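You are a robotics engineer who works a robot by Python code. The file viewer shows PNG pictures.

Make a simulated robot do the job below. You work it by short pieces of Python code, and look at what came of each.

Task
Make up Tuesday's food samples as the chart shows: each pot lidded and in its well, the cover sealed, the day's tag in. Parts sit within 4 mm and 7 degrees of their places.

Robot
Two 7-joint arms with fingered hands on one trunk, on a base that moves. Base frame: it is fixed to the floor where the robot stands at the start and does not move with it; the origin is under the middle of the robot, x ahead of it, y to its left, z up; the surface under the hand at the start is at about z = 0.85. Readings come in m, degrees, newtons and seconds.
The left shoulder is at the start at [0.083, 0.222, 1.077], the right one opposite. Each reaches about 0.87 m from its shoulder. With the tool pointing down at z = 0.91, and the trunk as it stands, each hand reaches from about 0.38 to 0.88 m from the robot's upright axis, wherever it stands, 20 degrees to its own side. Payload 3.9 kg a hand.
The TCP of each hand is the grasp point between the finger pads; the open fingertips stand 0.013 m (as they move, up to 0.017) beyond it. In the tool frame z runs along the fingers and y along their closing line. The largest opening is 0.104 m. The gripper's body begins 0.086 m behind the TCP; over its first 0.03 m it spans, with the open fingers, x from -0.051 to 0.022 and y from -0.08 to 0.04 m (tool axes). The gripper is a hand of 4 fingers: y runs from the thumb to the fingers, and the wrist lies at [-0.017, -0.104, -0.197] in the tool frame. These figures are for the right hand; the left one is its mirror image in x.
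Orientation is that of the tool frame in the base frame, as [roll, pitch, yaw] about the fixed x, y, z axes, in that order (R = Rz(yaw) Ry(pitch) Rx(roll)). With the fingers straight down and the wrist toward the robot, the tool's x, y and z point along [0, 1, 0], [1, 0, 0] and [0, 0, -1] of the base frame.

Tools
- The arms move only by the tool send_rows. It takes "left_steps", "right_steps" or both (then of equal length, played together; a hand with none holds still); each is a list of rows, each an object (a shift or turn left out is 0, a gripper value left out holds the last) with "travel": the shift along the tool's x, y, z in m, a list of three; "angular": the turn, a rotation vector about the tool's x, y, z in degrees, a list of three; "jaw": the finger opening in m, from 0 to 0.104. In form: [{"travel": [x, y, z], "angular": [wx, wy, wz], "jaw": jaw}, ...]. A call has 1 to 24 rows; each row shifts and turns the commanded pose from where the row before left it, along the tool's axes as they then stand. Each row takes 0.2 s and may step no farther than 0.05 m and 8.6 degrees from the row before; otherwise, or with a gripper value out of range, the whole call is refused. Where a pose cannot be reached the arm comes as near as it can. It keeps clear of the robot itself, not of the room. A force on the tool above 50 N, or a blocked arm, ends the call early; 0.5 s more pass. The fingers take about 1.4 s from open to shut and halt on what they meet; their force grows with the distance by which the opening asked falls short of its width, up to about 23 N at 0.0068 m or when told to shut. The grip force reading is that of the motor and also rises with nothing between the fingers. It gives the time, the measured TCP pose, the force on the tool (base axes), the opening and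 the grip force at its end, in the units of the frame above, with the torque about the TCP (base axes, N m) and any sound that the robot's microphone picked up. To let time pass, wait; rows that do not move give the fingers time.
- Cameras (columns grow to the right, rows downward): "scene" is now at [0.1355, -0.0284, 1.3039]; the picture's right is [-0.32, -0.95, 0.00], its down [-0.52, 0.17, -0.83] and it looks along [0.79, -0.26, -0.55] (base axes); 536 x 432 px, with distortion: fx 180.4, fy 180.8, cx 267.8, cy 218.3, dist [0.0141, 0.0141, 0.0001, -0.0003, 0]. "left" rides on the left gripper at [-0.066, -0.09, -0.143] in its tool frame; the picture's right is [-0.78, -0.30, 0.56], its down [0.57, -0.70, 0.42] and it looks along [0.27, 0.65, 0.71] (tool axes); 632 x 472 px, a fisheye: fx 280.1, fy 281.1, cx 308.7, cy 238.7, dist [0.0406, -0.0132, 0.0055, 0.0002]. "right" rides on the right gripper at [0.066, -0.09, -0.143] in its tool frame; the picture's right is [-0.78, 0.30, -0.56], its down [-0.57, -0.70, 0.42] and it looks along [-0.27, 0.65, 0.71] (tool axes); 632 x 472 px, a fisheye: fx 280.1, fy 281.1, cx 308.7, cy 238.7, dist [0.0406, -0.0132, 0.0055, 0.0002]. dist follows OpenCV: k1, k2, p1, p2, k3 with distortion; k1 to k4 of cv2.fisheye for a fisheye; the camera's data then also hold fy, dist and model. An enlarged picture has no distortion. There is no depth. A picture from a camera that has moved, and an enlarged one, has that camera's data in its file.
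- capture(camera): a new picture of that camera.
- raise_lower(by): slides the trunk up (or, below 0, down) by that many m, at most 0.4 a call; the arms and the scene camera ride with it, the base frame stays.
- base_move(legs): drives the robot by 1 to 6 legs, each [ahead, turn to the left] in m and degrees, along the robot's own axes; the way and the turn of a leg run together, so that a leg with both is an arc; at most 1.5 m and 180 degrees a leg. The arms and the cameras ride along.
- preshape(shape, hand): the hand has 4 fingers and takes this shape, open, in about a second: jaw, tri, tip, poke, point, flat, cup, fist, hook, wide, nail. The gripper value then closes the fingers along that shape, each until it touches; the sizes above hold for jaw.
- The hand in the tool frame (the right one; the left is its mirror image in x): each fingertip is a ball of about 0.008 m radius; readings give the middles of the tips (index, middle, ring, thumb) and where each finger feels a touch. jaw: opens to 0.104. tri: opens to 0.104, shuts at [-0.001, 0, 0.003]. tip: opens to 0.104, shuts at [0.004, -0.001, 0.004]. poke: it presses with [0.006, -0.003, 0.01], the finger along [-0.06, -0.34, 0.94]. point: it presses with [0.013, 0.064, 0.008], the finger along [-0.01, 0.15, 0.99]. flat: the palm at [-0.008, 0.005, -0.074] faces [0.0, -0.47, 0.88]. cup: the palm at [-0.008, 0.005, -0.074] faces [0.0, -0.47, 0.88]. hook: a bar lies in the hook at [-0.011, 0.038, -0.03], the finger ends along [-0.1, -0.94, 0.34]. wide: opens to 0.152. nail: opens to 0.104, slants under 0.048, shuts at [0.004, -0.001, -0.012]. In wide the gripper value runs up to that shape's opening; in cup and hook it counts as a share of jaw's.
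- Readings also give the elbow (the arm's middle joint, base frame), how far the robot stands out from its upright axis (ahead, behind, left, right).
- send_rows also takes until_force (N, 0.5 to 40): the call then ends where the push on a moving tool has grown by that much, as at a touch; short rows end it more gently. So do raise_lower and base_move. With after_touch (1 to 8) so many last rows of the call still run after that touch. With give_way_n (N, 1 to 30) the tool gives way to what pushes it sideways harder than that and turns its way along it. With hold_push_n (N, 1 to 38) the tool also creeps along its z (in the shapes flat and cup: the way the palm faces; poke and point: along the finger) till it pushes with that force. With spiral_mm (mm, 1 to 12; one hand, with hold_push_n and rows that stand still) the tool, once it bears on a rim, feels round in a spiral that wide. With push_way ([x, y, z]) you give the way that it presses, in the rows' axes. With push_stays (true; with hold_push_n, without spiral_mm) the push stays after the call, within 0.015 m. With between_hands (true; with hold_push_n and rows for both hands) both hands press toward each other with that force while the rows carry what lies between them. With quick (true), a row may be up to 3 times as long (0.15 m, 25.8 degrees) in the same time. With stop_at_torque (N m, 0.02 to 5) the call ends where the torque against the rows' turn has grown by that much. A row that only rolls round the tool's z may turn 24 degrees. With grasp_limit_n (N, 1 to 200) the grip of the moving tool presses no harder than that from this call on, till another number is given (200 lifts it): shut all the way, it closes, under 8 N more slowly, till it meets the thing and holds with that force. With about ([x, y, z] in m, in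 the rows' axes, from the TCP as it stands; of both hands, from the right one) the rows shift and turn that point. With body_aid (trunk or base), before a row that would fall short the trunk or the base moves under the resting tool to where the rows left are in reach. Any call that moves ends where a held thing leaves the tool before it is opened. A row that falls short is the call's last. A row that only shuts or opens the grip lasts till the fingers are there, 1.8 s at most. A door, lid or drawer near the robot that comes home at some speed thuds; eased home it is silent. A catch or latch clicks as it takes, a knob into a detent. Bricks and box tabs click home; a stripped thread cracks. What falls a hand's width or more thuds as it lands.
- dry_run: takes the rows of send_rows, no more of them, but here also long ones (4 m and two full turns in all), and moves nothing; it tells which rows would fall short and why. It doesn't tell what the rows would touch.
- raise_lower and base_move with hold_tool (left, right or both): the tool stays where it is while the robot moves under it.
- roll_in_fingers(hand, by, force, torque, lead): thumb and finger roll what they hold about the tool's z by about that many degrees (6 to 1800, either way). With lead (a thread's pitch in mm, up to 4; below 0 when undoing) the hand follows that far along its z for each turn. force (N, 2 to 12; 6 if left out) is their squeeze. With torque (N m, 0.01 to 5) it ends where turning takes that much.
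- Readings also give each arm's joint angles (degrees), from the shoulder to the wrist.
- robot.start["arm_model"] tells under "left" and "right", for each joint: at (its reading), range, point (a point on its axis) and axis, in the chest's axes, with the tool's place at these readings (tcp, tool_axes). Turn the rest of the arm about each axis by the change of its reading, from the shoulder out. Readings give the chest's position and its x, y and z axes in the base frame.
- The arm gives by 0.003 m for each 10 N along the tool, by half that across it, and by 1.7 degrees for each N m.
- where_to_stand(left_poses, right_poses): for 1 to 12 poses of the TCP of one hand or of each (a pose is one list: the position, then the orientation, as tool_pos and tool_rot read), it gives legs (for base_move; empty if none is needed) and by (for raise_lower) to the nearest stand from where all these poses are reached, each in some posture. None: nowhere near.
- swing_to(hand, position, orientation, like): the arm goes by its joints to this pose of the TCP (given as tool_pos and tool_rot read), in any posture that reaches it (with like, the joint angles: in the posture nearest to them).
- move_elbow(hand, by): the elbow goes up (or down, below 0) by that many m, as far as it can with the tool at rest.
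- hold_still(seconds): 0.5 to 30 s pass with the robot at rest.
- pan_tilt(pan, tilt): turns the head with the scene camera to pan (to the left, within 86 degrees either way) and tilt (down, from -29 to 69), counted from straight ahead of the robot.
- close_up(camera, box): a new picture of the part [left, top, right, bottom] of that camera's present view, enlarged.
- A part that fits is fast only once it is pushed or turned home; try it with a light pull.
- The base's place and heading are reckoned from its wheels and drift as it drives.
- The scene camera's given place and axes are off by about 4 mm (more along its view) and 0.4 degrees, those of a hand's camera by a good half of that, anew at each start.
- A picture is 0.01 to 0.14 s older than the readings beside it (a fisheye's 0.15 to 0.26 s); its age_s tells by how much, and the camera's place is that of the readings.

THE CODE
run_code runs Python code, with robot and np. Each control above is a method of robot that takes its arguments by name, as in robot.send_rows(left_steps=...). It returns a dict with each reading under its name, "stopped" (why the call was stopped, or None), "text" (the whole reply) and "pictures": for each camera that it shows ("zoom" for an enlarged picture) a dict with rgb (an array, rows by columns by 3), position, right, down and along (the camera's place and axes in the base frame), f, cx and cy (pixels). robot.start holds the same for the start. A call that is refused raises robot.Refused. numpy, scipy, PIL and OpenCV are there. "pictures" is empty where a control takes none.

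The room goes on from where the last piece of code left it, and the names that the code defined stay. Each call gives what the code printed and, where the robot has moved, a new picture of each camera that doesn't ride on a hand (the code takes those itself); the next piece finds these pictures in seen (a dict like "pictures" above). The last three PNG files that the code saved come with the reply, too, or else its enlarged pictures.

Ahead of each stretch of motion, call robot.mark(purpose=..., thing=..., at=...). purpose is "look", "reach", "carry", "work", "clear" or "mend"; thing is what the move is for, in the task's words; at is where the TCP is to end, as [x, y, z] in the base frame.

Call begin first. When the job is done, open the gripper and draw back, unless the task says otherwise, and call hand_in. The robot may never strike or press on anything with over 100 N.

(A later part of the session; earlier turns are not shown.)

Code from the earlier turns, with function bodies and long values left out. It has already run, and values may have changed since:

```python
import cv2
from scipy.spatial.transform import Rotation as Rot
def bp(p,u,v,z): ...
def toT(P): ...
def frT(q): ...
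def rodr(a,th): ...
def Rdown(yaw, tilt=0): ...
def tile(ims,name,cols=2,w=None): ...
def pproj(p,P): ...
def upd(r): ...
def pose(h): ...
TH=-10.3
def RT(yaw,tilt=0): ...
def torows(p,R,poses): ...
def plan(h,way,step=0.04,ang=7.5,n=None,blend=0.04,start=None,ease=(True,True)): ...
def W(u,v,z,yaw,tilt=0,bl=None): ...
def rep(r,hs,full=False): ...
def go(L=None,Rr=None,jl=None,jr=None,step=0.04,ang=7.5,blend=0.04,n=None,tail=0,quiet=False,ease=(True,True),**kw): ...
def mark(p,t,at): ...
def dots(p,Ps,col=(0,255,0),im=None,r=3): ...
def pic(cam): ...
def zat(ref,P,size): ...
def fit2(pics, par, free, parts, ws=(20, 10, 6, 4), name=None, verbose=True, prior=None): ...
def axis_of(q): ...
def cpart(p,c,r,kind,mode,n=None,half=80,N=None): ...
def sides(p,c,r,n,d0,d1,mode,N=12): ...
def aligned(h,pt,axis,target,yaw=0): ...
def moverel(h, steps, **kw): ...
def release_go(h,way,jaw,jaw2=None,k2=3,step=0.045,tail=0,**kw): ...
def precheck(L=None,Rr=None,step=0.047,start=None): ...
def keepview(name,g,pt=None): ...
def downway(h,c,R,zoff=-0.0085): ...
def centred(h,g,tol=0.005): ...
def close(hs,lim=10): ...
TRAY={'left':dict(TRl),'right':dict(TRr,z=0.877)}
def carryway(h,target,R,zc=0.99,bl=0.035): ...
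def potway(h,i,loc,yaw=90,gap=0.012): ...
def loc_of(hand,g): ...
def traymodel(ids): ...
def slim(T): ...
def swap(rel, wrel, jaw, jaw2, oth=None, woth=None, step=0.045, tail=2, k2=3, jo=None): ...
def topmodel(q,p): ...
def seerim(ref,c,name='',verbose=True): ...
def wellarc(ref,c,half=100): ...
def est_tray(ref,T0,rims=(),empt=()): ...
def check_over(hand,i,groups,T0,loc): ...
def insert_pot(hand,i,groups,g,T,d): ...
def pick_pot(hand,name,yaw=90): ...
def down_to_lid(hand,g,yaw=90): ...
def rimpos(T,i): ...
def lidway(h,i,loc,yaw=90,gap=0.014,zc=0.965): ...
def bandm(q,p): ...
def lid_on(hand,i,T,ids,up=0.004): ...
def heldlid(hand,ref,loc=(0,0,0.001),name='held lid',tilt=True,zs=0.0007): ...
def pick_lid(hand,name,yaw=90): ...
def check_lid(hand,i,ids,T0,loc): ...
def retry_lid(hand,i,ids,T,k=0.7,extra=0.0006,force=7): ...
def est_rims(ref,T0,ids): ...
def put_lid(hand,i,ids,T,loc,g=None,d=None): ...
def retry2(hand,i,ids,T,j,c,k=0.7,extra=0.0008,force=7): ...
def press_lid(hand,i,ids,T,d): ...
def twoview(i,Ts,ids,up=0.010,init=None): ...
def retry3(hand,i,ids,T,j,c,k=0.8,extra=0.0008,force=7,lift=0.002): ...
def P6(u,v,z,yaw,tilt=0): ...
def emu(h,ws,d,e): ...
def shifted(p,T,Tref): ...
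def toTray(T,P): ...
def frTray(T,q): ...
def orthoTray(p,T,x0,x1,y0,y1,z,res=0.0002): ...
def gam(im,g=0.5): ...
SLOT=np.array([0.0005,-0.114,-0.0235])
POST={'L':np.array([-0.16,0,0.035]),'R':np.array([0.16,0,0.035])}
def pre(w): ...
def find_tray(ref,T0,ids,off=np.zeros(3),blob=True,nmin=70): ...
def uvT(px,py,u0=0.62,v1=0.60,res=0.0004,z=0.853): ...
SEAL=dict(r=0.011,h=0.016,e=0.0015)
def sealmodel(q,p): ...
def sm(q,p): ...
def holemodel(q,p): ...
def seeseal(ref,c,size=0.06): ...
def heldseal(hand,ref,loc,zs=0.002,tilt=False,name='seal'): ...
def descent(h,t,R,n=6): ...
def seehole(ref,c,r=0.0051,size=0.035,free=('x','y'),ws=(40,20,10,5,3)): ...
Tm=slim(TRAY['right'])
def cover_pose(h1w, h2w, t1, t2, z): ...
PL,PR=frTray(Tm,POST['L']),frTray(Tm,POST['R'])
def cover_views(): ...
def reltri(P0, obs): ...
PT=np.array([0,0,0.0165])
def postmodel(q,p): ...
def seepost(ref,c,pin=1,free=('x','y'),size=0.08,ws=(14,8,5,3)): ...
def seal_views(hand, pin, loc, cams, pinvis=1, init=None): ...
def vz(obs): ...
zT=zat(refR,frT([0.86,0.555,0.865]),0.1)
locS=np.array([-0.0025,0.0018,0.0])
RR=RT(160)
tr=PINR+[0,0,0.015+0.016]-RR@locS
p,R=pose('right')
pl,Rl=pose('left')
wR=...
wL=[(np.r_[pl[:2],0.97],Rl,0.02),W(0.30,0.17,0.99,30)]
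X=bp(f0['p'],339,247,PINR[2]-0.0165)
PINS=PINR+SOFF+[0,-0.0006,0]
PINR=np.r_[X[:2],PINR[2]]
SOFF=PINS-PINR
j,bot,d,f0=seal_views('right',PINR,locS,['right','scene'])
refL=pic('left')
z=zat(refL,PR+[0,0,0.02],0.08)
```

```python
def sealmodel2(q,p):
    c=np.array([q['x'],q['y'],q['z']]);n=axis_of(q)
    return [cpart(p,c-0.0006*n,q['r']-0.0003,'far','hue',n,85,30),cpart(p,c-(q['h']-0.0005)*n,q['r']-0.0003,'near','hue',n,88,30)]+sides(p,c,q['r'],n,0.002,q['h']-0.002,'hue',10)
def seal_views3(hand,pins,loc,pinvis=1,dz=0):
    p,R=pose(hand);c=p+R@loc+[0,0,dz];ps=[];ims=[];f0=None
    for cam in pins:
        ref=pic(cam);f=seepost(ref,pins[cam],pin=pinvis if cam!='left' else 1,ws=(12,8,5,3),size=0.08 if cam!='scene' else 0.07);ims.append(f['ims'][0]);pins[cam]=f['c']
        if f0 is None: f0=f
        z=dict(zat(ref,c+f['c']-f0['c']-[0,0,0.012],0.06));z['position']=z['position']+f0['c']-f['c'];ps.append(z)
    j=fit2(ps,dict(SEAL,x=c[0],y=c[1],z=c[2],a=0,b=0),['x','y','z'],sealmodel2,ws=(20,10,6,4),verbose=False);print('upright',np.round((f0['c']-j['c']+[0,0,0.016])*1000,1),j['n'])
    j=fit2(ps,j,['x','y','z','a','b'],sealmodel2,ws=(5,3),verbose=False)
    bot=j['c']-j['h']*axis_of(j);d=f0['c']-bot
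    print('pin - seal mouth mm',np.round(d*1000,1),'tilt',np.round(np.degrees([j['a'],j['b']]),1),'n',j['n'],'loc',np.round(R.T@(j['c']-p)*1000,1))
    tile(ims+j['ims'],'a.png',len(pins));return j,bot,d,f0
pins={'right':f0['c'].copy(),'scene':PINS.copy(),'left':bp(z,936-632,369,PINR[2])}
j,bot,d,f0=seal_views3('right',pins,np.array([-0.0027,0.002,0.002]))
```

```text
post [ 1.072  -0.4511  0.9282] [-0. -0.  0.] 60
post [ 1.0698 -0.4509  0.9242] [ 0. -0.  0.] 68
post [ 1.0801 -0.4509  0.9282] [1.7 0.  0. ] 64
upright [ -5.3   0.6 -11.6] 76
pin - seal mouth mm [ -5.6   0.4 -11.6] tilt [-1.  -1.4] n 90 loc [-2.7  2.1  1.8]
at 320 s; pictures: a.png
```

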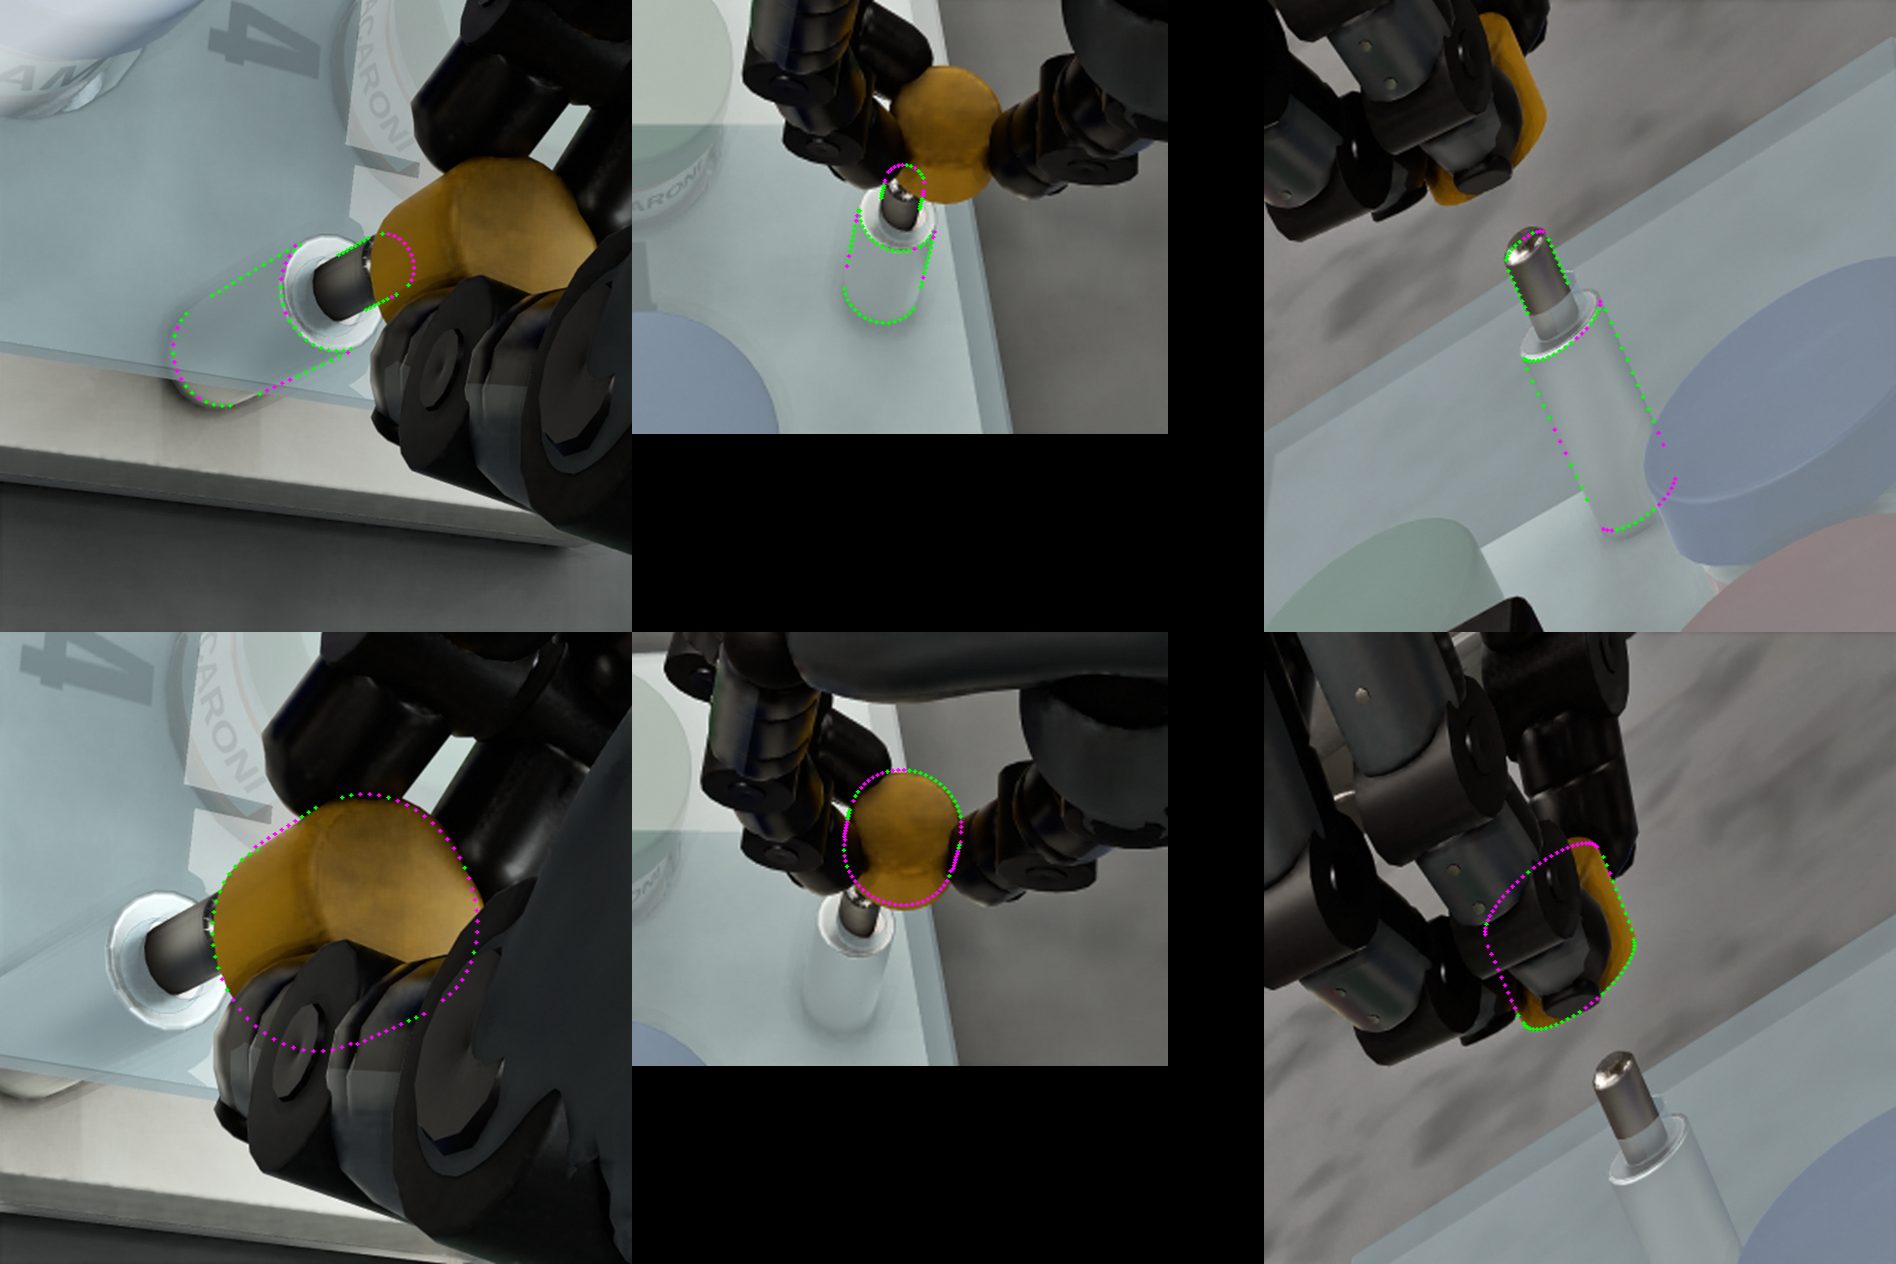

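```python
locS=pose('right')[1].T@(j['c']-pose('right')[0])
ax=np.array([j['a']*0.5,j['b']*0.5,1]);ax/=np.linalg.norm(ax)
tp=aligned('right',bot,ax,bot+np.array([-0.0050,0.0006,d[2]+0.003]))
go(Rr=[tp],step=0.006,tail=2,quiet=True)
j,bot,d,f0=seal_views3('right',pins,locS,pinvis=0)
```

```text
rows 4 right off mm [ 0.8 -0.1  0.8] deg [0.32 0.01 0.1 ]
post [ 1.0734 -0.4501  0.9282] [1.3 1.  0. ] 50
post [ 1.0698 -0.4507  0.9242] [0.1 0.2 0. ] 52
post [ 1.0801 -0.4506  0.9282] [0.  0.3 0. ] 63
upright [-0.4  0.8 -4.1] 104
pin - seal mouth mm [-0.3  1.  -4. ] tilt [0.3 1.8] n 105 loc [-3.4  2.1  1.6]
at 321 s; pictures: scene, a.png
```

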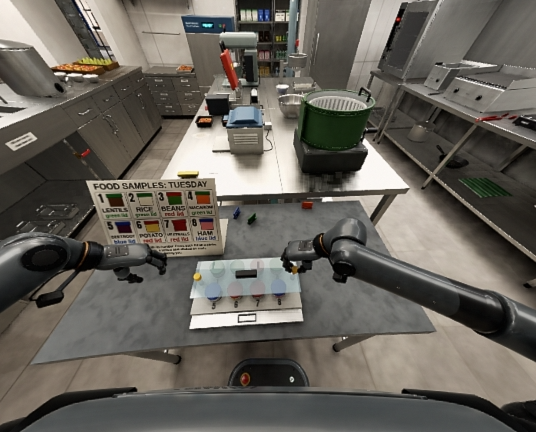

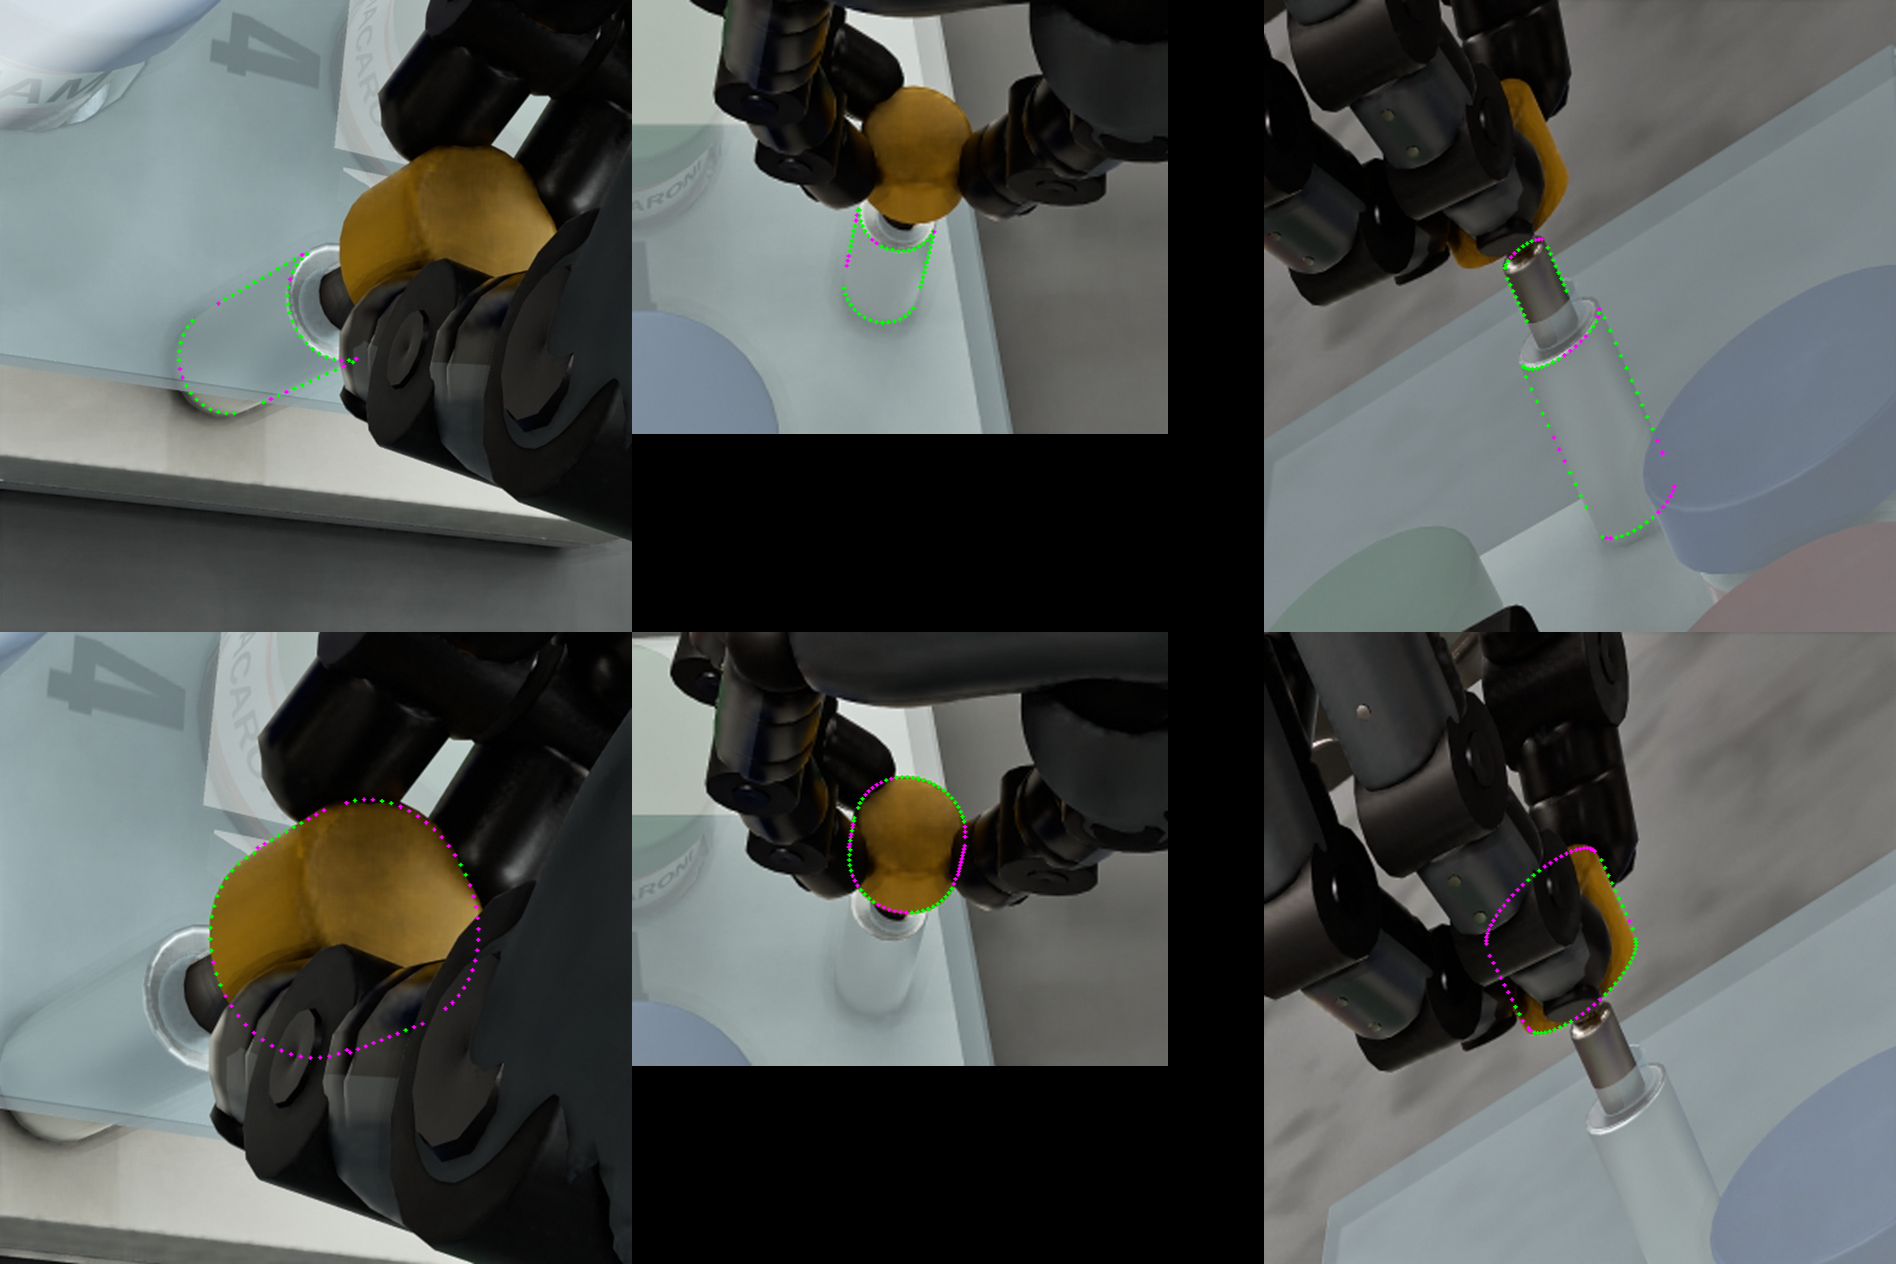

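```python
mark('work','yellow seal on the right post',pose('right')[0]-[0,0,0.015])
r=moverel('right',[[-0.0004,0.0008,-0.002]]+[[0,0,-0.003]]*8,until_force=8)
j,bot,d,f0=seal_views3('right',pins,locS,pinvis=0)
```

```text
t 322.8 stopped: stopped in row 9 (right hand): the force on the tool changed by as much as was asked; the commanded pose now lies on the row's line, as far along as the tool got
{'right_touch': [[0.0045, 0.0077, 0.004], [-0.0081, 0.0075, 0.0043], None, [-0.0009, -0.0121, 0.0036]], "right joints allow a turn about the tool's z of": [130.0, -200.0], 'heard': 'snap', 'stopped in row 9 (right hand)': "the force on the tool changed by as much as was asked; the commanded pose now lies on the row's line, as far along as the tool got"}
right {'tool_pos': [1.073, -0.4536, 0.9342], 'tool_rot': [179.7, -0.2, -122.3], 'force': [0.6, 0.2, -0.6], 'ft_torque': [0.03, 0.01, 0.0], 'width': 0.0123, 'grip_force': 14.3, 'fingertips': [[0.0083, 0.0119, 0.0042], [-0.011, 0.0122, 0.0027], [-0.0302, -0.0045, -0.0654], [0.0004, -0.0167, 0.0028]], 'joint angles': [17.9, 61.4, -45.3, 135.2, 59.2, -55.3, -9.0], 'elbow': [1.3794, -0.7765, 1.1398]}
 moved mm [ -0.7   1.  -15.7]
post [ 1.0735 -0.4498  0.9282] [0.2 0.3 0. ] 31
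post [ 1.0697 -0.4511  0.9242] [-0.1 -0.4  0. ] 35
post [ 1.0818 -0.4508  0.9282] [ 1.7 -0.2  0. ] 42
upright [ 0.2  0.  11.6] 96
pin - seal mouth mm [ 0.3  0.  11.7] tilt [1.  0.4] n 103 loc [-3.5  1.6  1.7]
at 323 s; pictures: scene, a.png
```

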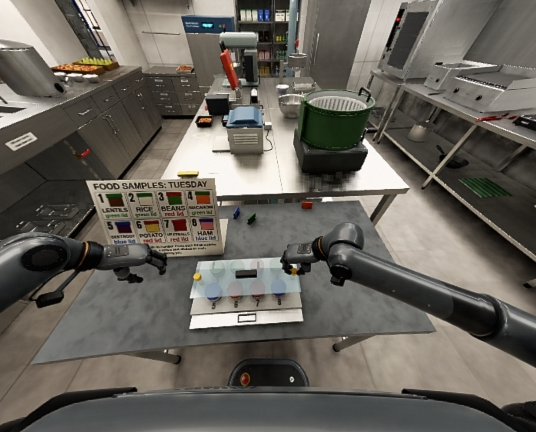

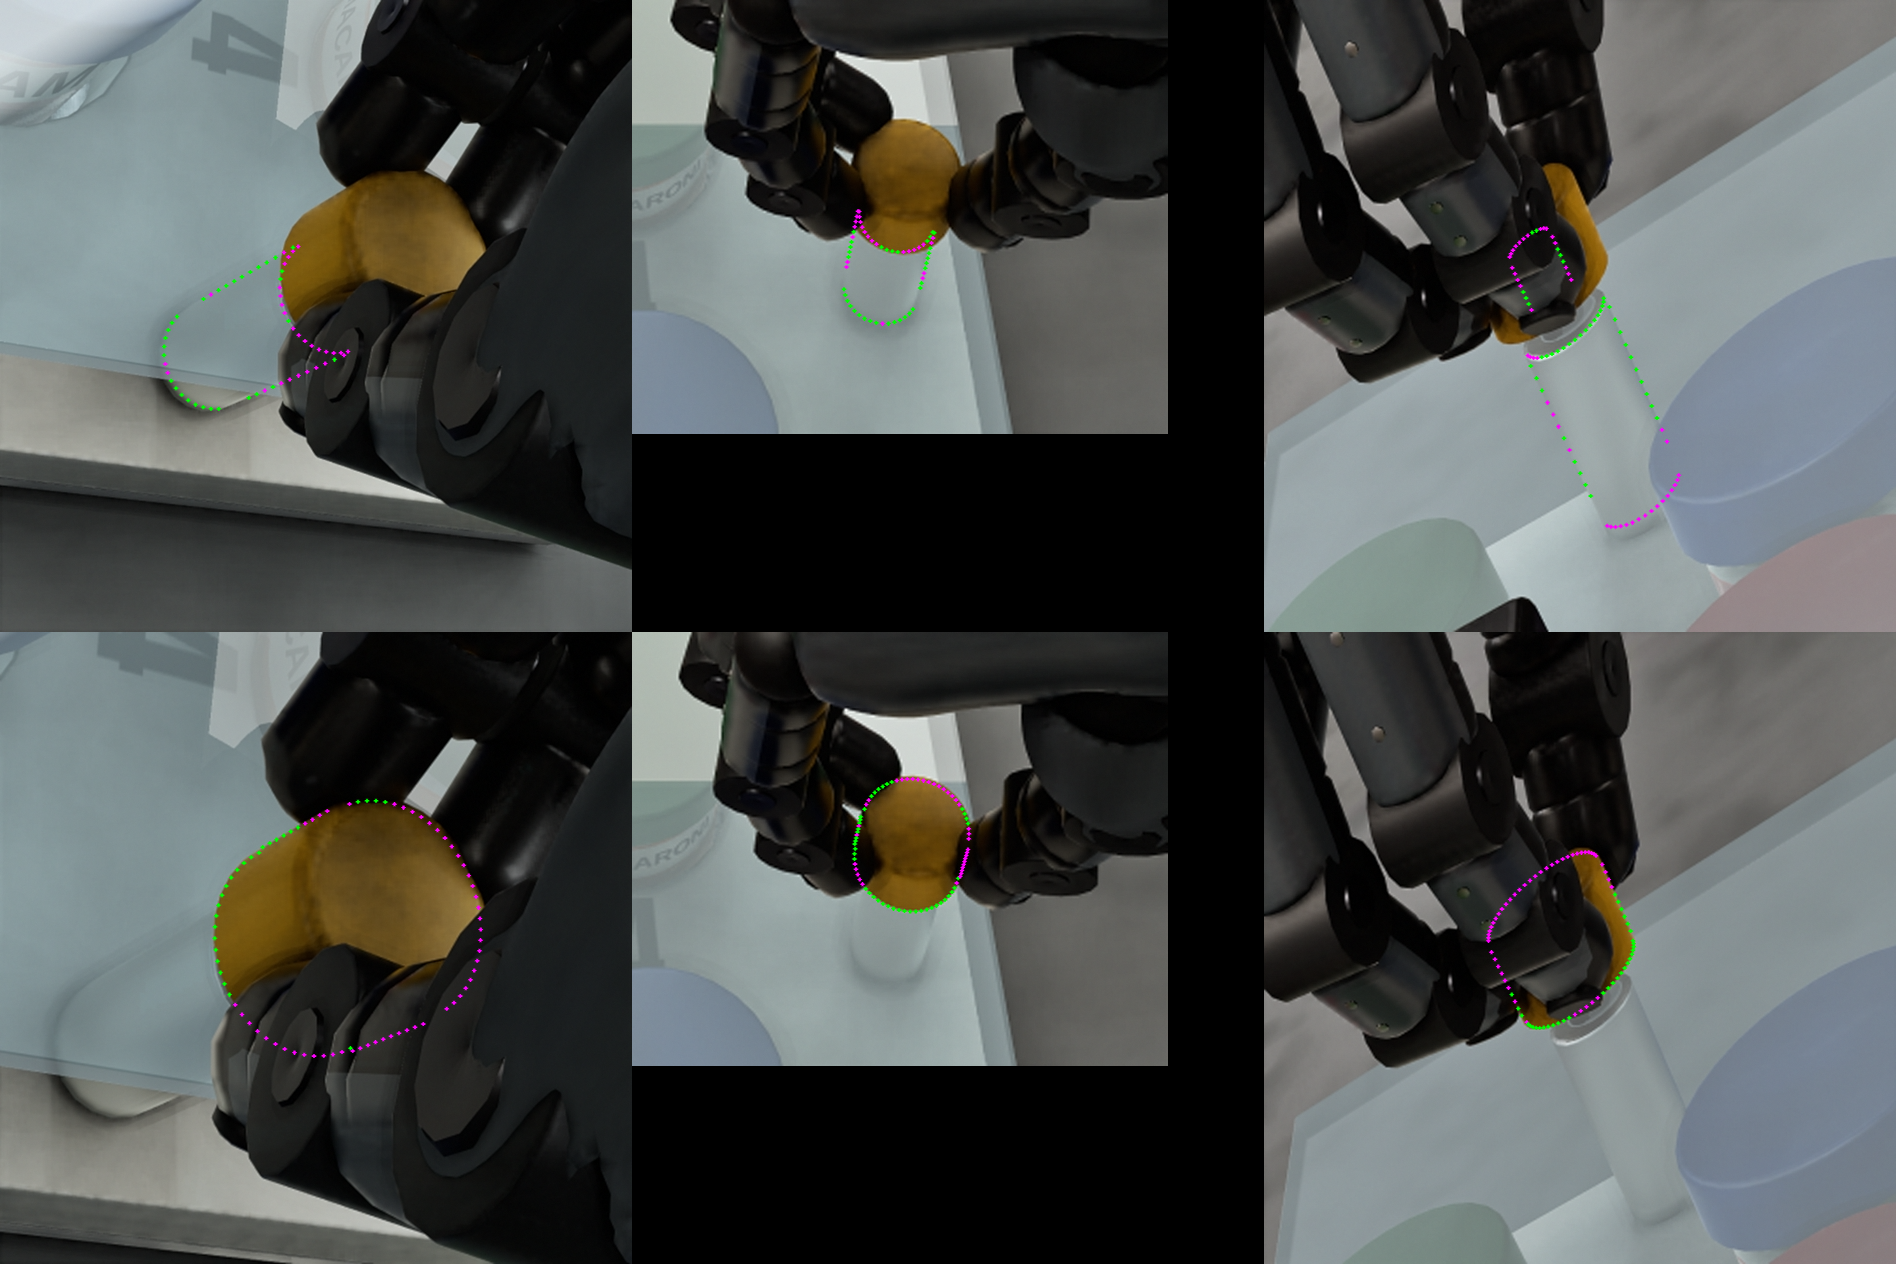

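```python
r=moverel('right',[[0,0,0.0008]]*5,until_force=2)
j,bot,d,f0=seal_views3('right',pins,locS,pinvis=0)
TAG=dict(L=0.050,Wf=0.014,Hf=0.009,t=0.005,H=0.036,Lp=0.050,a=0.,b=0.)
def tagR(q):
    n=axis_of(q);ax=np.cross([0,0,1.],n);s=np.linalg.norm(ax)
    return Rot.from_rotvec(ax/s*np.arcsin(s) if s>1e-9 else ax).as_matrix()@rodr(np.array([0,0,1.]),q['yaw'])
def tagboxes(q):
    e=0.0003
    return [(np.array([0,0,q['Hf']/2]),np.array([q['L']/2-e,q['Wf']/2-e,q['Hf']/2-e])),(np.array([0,0,(q['Hf']+q['H'])/2]),np.array([q['Lp']/2-e,q['t']/2-e,(q['H']-q['Hf'])/2-e]))]
SG=np.array([[a,b,c] for a in(-1,1) for b in(-1,1) for c in(-1,1)])
def tag_edges(q,p):
    # silhouette edges as (box, axis, signs, s values), chosen once
    R=tagR(q);o=np.array([q['x'],q['y'],q['z']]);cam=R.T@(p['position']-o);B=tagboxes(q);out=[]
    hull=[cv2.convexHull(pproj(p,(c+SG*h)@R.T+o).astype(np.float32)) for c,h in B]
    for k,(c,h) in enumerate(B):
        for ax in range(3):
            i1,i2=[i for i in range(3) if i!=ax]
            for s1 in(-1,1):
                for s2 in(-1,1):
                    if (s1*(cam[i1]-c[i1])>h[i1])==(s2*(cam[i2]-c[i2])>h[i2]): continue
                    n=max(3,int(h[ax]*2/0.002));S=np.zeros((n,3));S[:,ax]=np.linspace(-1,1,n)*(1-0.0015/h[ax]);S[:,i1]=s1;S[:,i2]=s2
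                    uv=pproj(p,(c+S*h)@R.T+o);m=np.array([cv2.pointPolygonTest(hull[1-k],(float(u),float(v)),True)<-4 for u,v in uv])
                    if m.any(): out.append((k,ax,S[m]))
    return out
def tagmodel(q,p):
    R=tagR(q);o=np.array([q['x'],q['y'],q['z']]);B=tagboxes(q);out=[]
    for k,ax,S in p['_te']:
        c,h=B[k];P=(c+S*h)@R.T+o;out.append((P,P+0.001*R[:,ax],(c@R.T+o)[None],p.get('_mode','hue')))
    return out
def fittag(ps,q,free,ws=(12,6,4,3),**kw):
    for p in ps:p['_te']=tag_edges(q,p)
    return fit2(ps,q,free,tagmodel,ws=ws,**kw)
c=frT([0.856,0.5635,0.8495]);q=dict(TAG,x=c[0],y=c[1],z=c[2],yaw=np.radians(-9+TH))
q=fittag([zT],q,['x','y','yaw'],ws=(20,10,6))
q=fittag([zT],q,['x','y','yaw','L','Lp','Wf','Hf','t','H'],ws=(8,5,3));print(toT(q['c']),np.degrees(q['yaw'])-TH)
tile(q['ims'],'b.png',1)
```

```text
t 323.8 stopped: stopped in row 3 (right hand): the force on the tool changed by as much as was asked; the commanded pose now lies on the row's line, as far along as the tool got
{'right_touch': [[0.0048, 0.0083, 0.0038], [-0.0089, 0.0077, 0.0033], None, [-0.0001, -0.0121, 0.0032]], "right joints allow a turn about the tool's z of": [130.0, -200.0], 'stopped in row 3 (right hand)': "the force on the tool changed by as much as was asked; the commanded pose now lies on the row's line, as far along as the tool got"}
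right {'tool_pos': [1.0729, -0.4537, 0.9342], 'tool_rot': [179.9, -0.8, -122.4], 'force': [1.7, 0.2, -0.3], 'ft_torque': [0.04, -0.02, 0.0], 'width': 0.0122, 'grip_force': 14.5, 'fingertips': [[0.0083, 0.0119, 0.0042], [-0.011, 0.0122, 0.0027], [-0.0302, -0.0045, -0.0654], [0.0002, -0.0179, 0.0027]], 'joint angles': [18.1, 61.4, -45.3, 135.0, 59.9, -55.5, -9.0], 'elbow': [1.3791, -0.7772, 1.1402]}
 moved mm [-0.1 -0.1  0. ]
post [ 1.0735 -0.4501  0.9282] [ 0.  -0.3  0. ] 35
post [ 1.0696 -0.4512  0.9242] [-0.1 -0.1  0. ] 36
post [ 1.0812 -0.4505  0.9282] [-0.6  0.2  0. ] 47
upright [ 0.1 -0.2 11.6] 91
pin - seal mouth mm [ 0.2 -0.1 11.6] tilt [0.7 0.4] n 104 loc [-3.6  1.5  1.6]
 {'x': 1.2728, 'y': -0.1157, 'yaw': -0.3805, 'inl': 0.8769, 'n': 57.0}
 {'x': 1.2732, 'y': -0.1157, 'yaw': -0.3733, 'L': 0.0513, 'Lp': 0.0499, 'Wf': 0.0142, 'Hf': 0.0102, 't': 0.0054, 'H': 0.0356, 'inl': 0.9848, 'n': 65.0}
[0.8526 0.5617 0.8495] -9.214971348779072
at 324 s; pictures: scene, a.png, b.png
```

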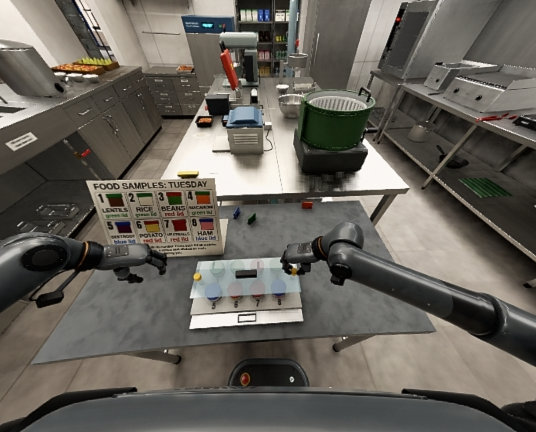

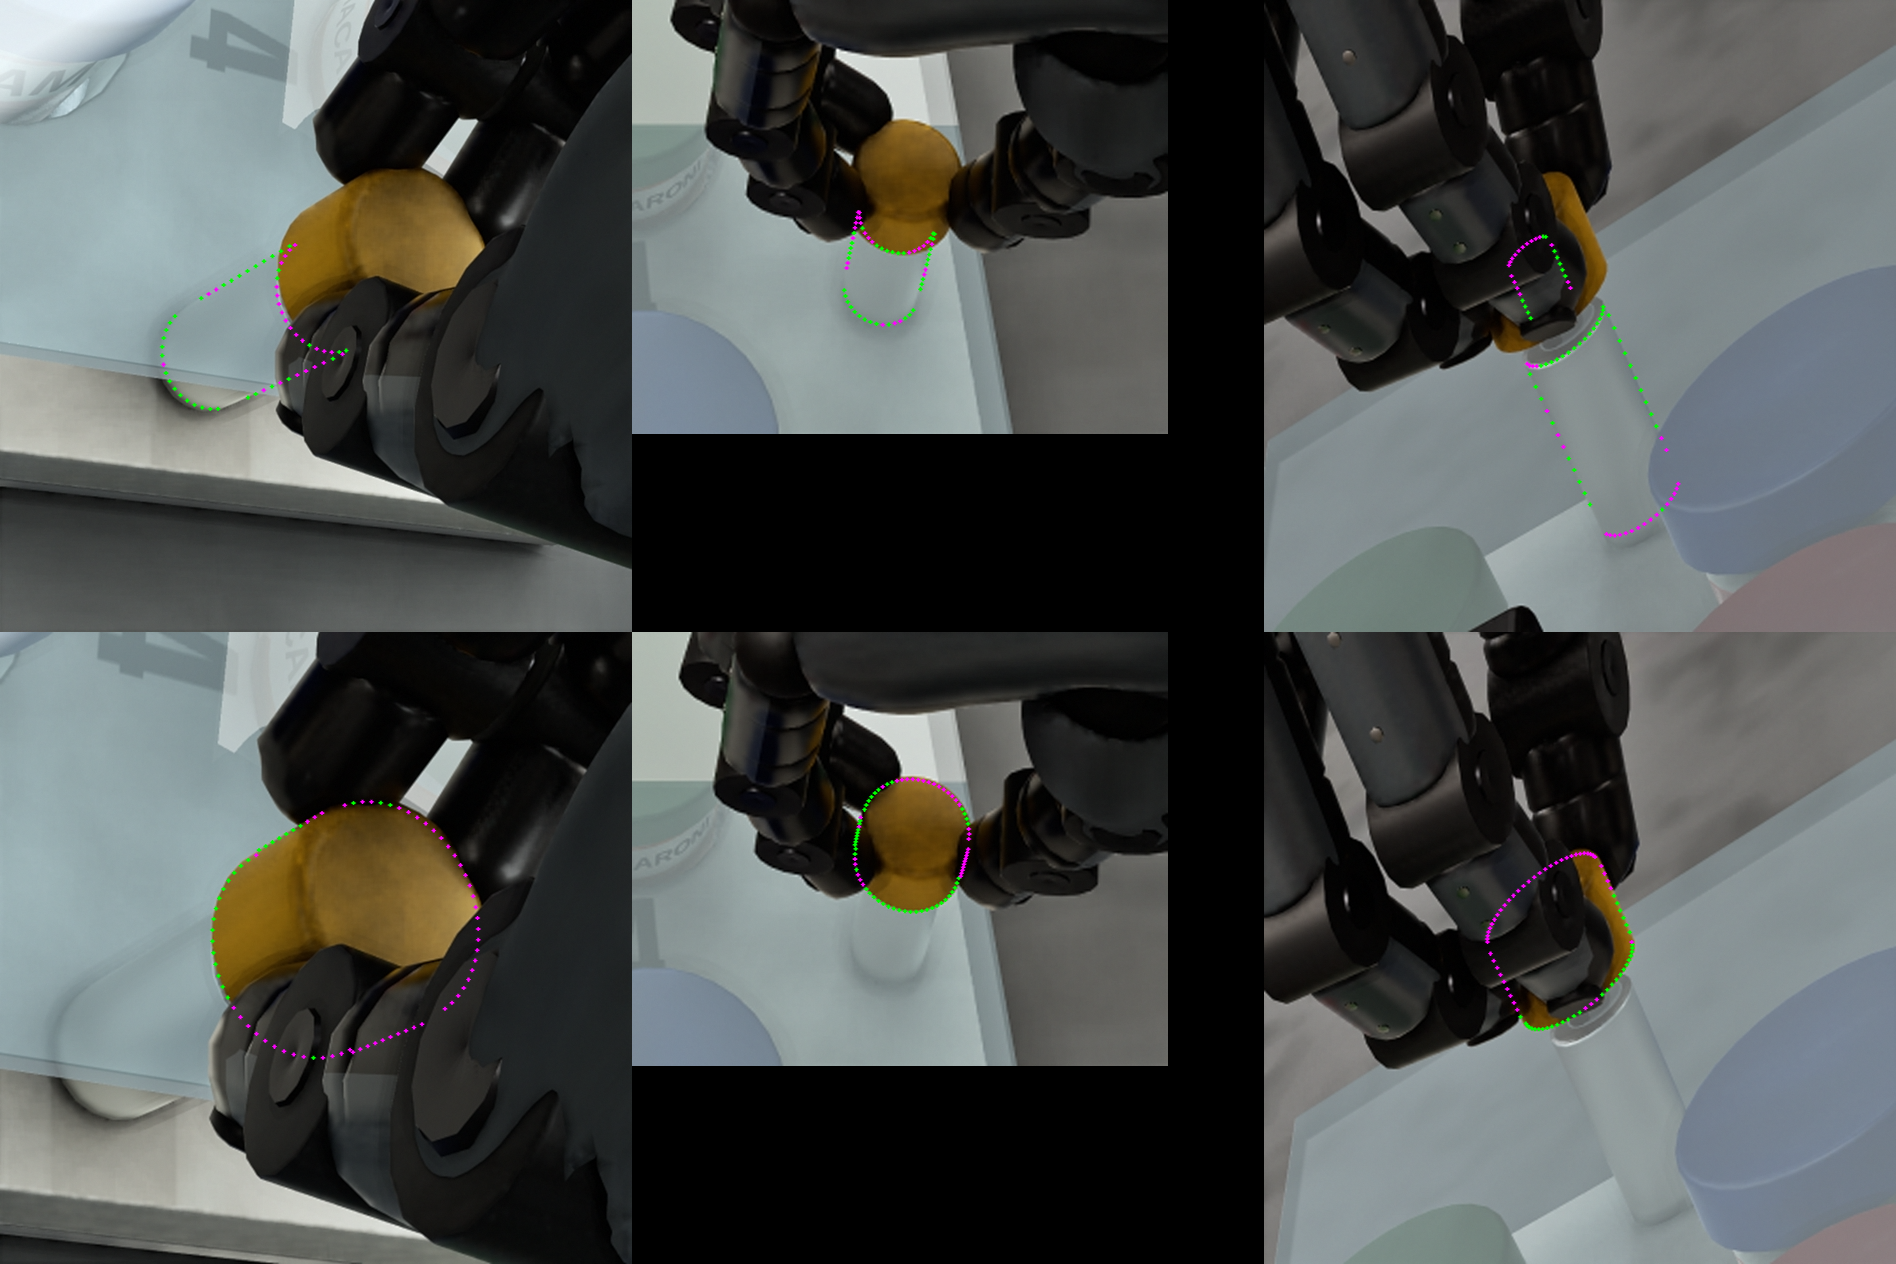

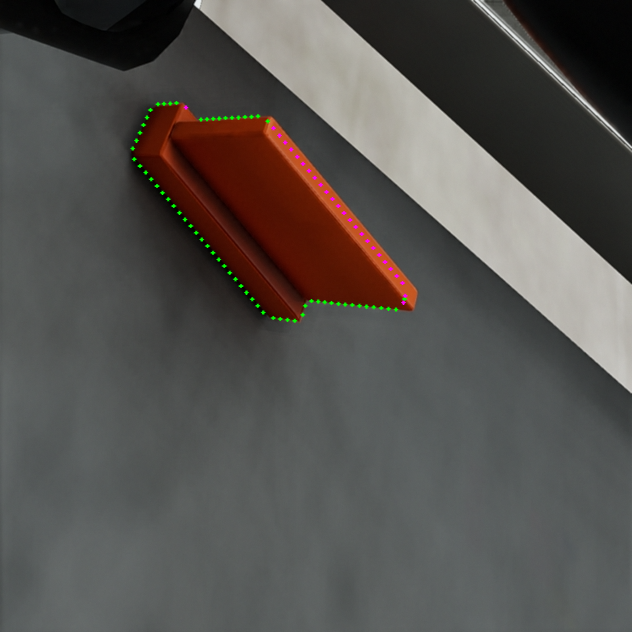

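```python
q=dict(q,H=0.038,L=0.05,Lp=0.05,t=0.005,Wf=0.014,Hf=0.010)
q=fittag([zT],q,['x','y','yaw','L','Lp','Wf','Hf','t','H'],ws=(8,5,3));print(toT(q['c']),np.degrees(q['yaw'])-TH)
tile(q['ims'],'b.png',1)
YT=90+np.degrees(q['yaw'])-TH;TP=q['c'].copy();SW=frTray(Tm,SLOT);YS=270+np.degrees(Tm['t'])-TH;print(YT,YS,toT(SW))
p,R=pose('right')
wR=[(np.r_[p[:2],0.97],R,0.02),(np.r_[frT([0.80,0.36,0])[:2],0.97],RT(115),0.05),(np.r_[TP[:2],0.95],RT(YT),0.02),(np.r_[TP[:2],0.92],RT(YT))]
precheck(None,wR)
rest=[(np.r_[TP[:2],0.886],RT(YT)),(np.r_[TP[:2],0.95],RT(YT)),W(0.80,0.36,0.99,130),W(0.72,0.2,1.0,185),W(0.62,0.08,1.0,240),(np.r_[SW[:2],0.97],RT(YS)),(np.r_[SW[:2],0.885],RT(YS))]
print(robot.dry_run(right_steps=torows(p,R,[w[:2] for w in wR]+rest))['text'])
```

```text
{'x': 1.2732, 'y': -0.1157, 'yaw': -0.3738, 'L': 0.0513, 'Lp': 0.0504, 'Wf': 0.0143, 'Hf': 0.0102, 't': 0.0051, 'H': 0.0384, 'inl': 1.0, 'n': 92.0}
[0.8526 0.5617 0.8495] -9.247842460364216
80.75215753963579 270.9123902189436 [0.5754 0.075  0.8532]
check: 14 rows; every row is in reach ; arms apart 0.301 chart 0.135
every row is in reach
right fingertips at the last pose, as now bent (base frame): [[0.906, -0.548, 0.881], [0.887, -0.544, 0.882], [0.871, -0.525, 0.95], [0.904, -0.517, 0.882]]
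at 324 s; pictures: scene, b.png
```

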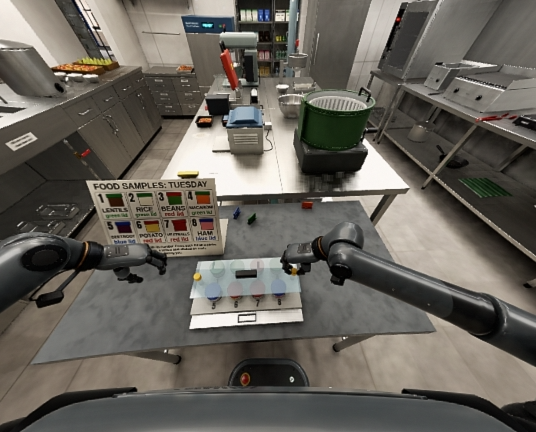

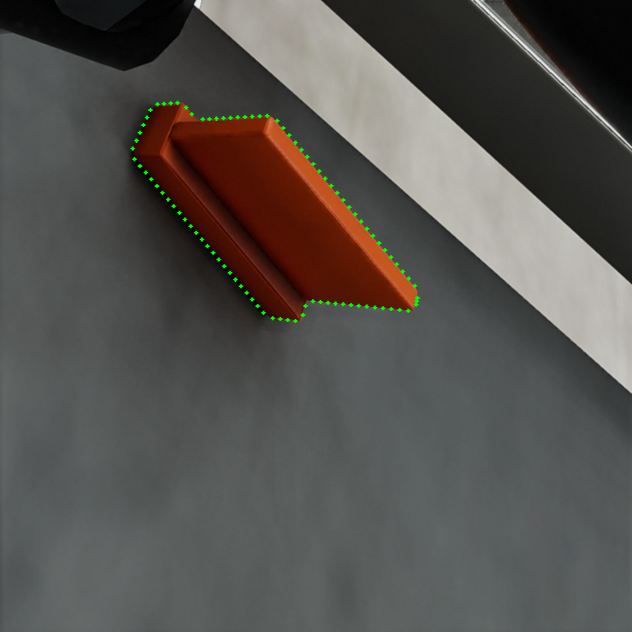

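```python
TAG=dict(L=0.0505,Wf=0.0142,Hf=0.010,t=0.005,H=0.0382,Lp=0.0503,a=0.,b=0.)
mark('reach','TUE tag',np.r_[TP[:2],0.886])
r=release_go('right',wR,0.04,0.032,k2=6,tail=2)
refR=pic('right');z=zat(refR,TP+[0,0,0.02],0.09)
q=dict(TAG,x=TP[0],y=TP[1],z=0.8495,yaw=q['yaw'])
q=fittag([z],q,['x','y'],ws=(30,15,8));q=fittag([z],q,['x','y','z','yaw'],ws=(8,5,3));print(toT(q['c']),np.degrees(q['yaw'])-TH)
tile([refR,q['ims'][0]],'a.png')
```

```text
t 328.6 stopped: None
{'left_mean force': [-0.3, 0.09, -0.12], 'right_mean force': [0.28, -0.24, 0.31], "right joints allow a turn about the tool's z of": [40.0, -40.0]}
right {'tool_pos': [1.2716, -0.114, 0.9219], 'tool_rot': [179.7, 0.0, 158.8], 'force': [-0.6, -0.2, -0.5], 'ft_torque': [-0.02, -0.01, -0.04], 'width': 0.0305, 'grip_force': 0.0, 'fingertips': [[0.0096, 0.024, 0.0038], [-0.0106, 0.023, 0.0041], [-0.0296, -0.0072, -0.054], [0.0003, -0.0248, 0.0028]], 'joint angles': [54.3, 23.5, -44.7, 49.6, 29.1, -53.8, 42.5], 'elbow': [1.2435, -0.5644, 1.1461]}
 rows 15 off mm [-1.6  1.7  1.9]
 {'x': 1.2715, 'y': -0.1156, 'inl': 0.8571, 'n': 60.0}
 {'x': 1.2711, 'y': -0.1159, 'z': 0.8504, 'yaw': -0.3714, 'inl': 0.9692, 'n': 63.0}
[0.8507 0.5611 0.8504] -9.110140761482112
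at 329 s; pictures: scene, a.png
```

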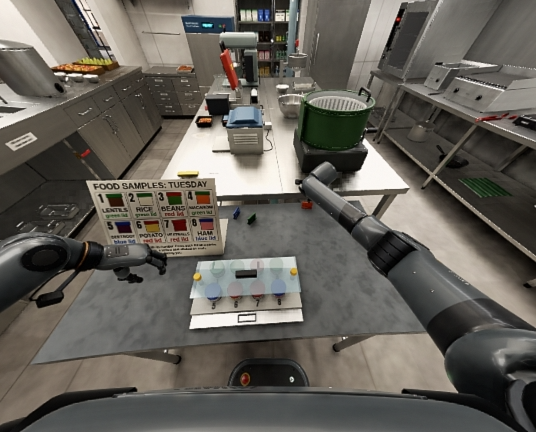

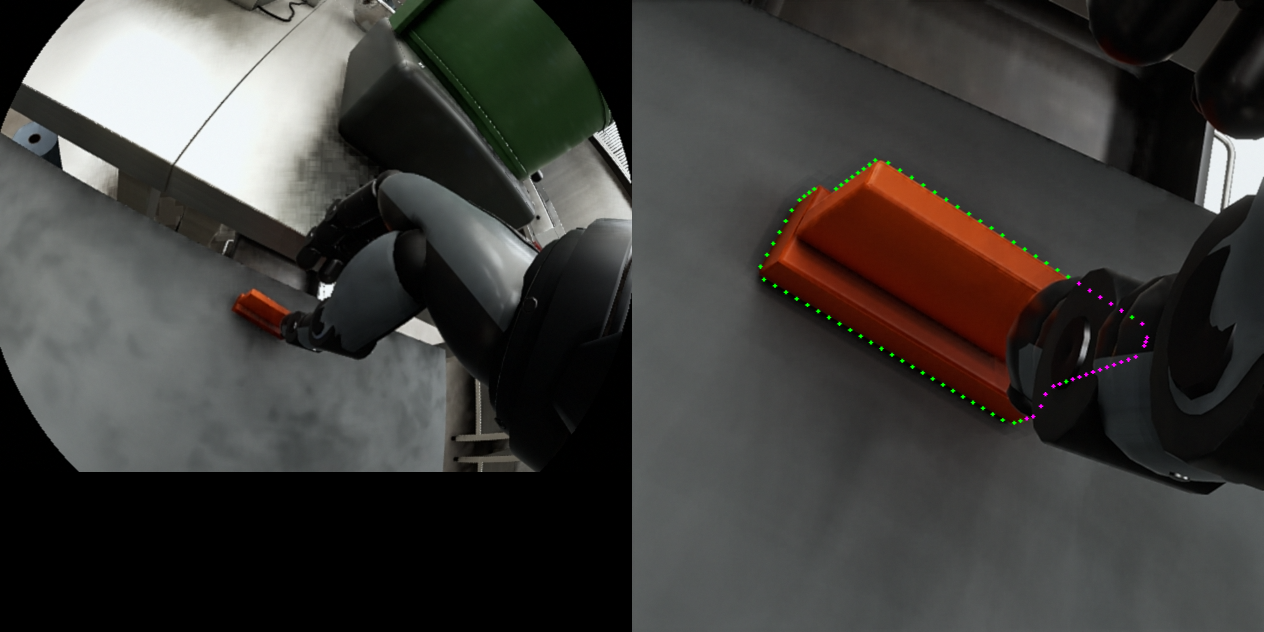

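```python
RR=Rdown(90+np.degrees(q['yaw']));tR=np.r_[q['c'][:2],0.8858]+RR@np.array([0.001,0.0003,0])
r=upd(robot.send_rows(right_steps=descent('right',tR,RR),until_force=2.5));rep(r,['right'])
def heldtag(q0,free=('x','y','z','yaw'),prior=None,ws=(20,10)):
    p,R=pose('right');z=zat(pic('right'),q0['c']+[0,0,0.02],0.085)
    q=fittag([z],q0,['x','y'],ws=ws,verbose=False);q=fittag([z],q,list(free),ws=(8,5,3),prior=prior);q['p']=z
    top=q['c']+q['H']*axis_of(q);print('top in tool mm',np.round(R.T@(top-p)*1000,1),'tag x in tool',np.round(R.T@tagR(q)[:,0],3),'up',np.round(R.T@axis_of(q),3));return q
q=heldtag(q,prior={'z':(0.85,0.001)});tile(q['ims'],'a.png',1)
```

```text
t 330.8 stopped: None
{'left_mean force': [0.01, 0.16, -0.12], 'right_mean force': [0.04, 0.37, 0.28], "right joints allow a turn about the tool's z of": [30.0, -30.0]}
right {'tool_pos': [1.2706, -0.1165, 0.8867], 'tool_rot': [-179.8, 0.0, 158.9], 'force': [-0.1, 0.4, -0.2], 'ft_torque': [-0.02, 0.01, 0.0], 'width': 0.0305, 'grip_force': 0.0, 'fingertips': [[0.0096, 0.024, 0.0038], [-0.0106, 0.023, 0.0041], [-0.0296, -0.0072, -0.054], [0.0003, -0.0248, 0.0028]], 'joint angles': [54.1, 20.4, -46.1, 43.0, 28.7, -49.0, 42.3], 'elbow': [1.2273, -0.5663, 1.137]}
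 {'x': 1.2733, 'y': -0.1156, 'z': 0.8507, 'yaw': -0.3712, 'inl': 0.9818, 'n': 54.0}
top in tool mm [-2.2  1.8 -2.2] tag x in tool [-1.    -0.003  0.   ] up [-0.    -0.003 -1.   ]
at 331 s; pictures: scene, a.png
```

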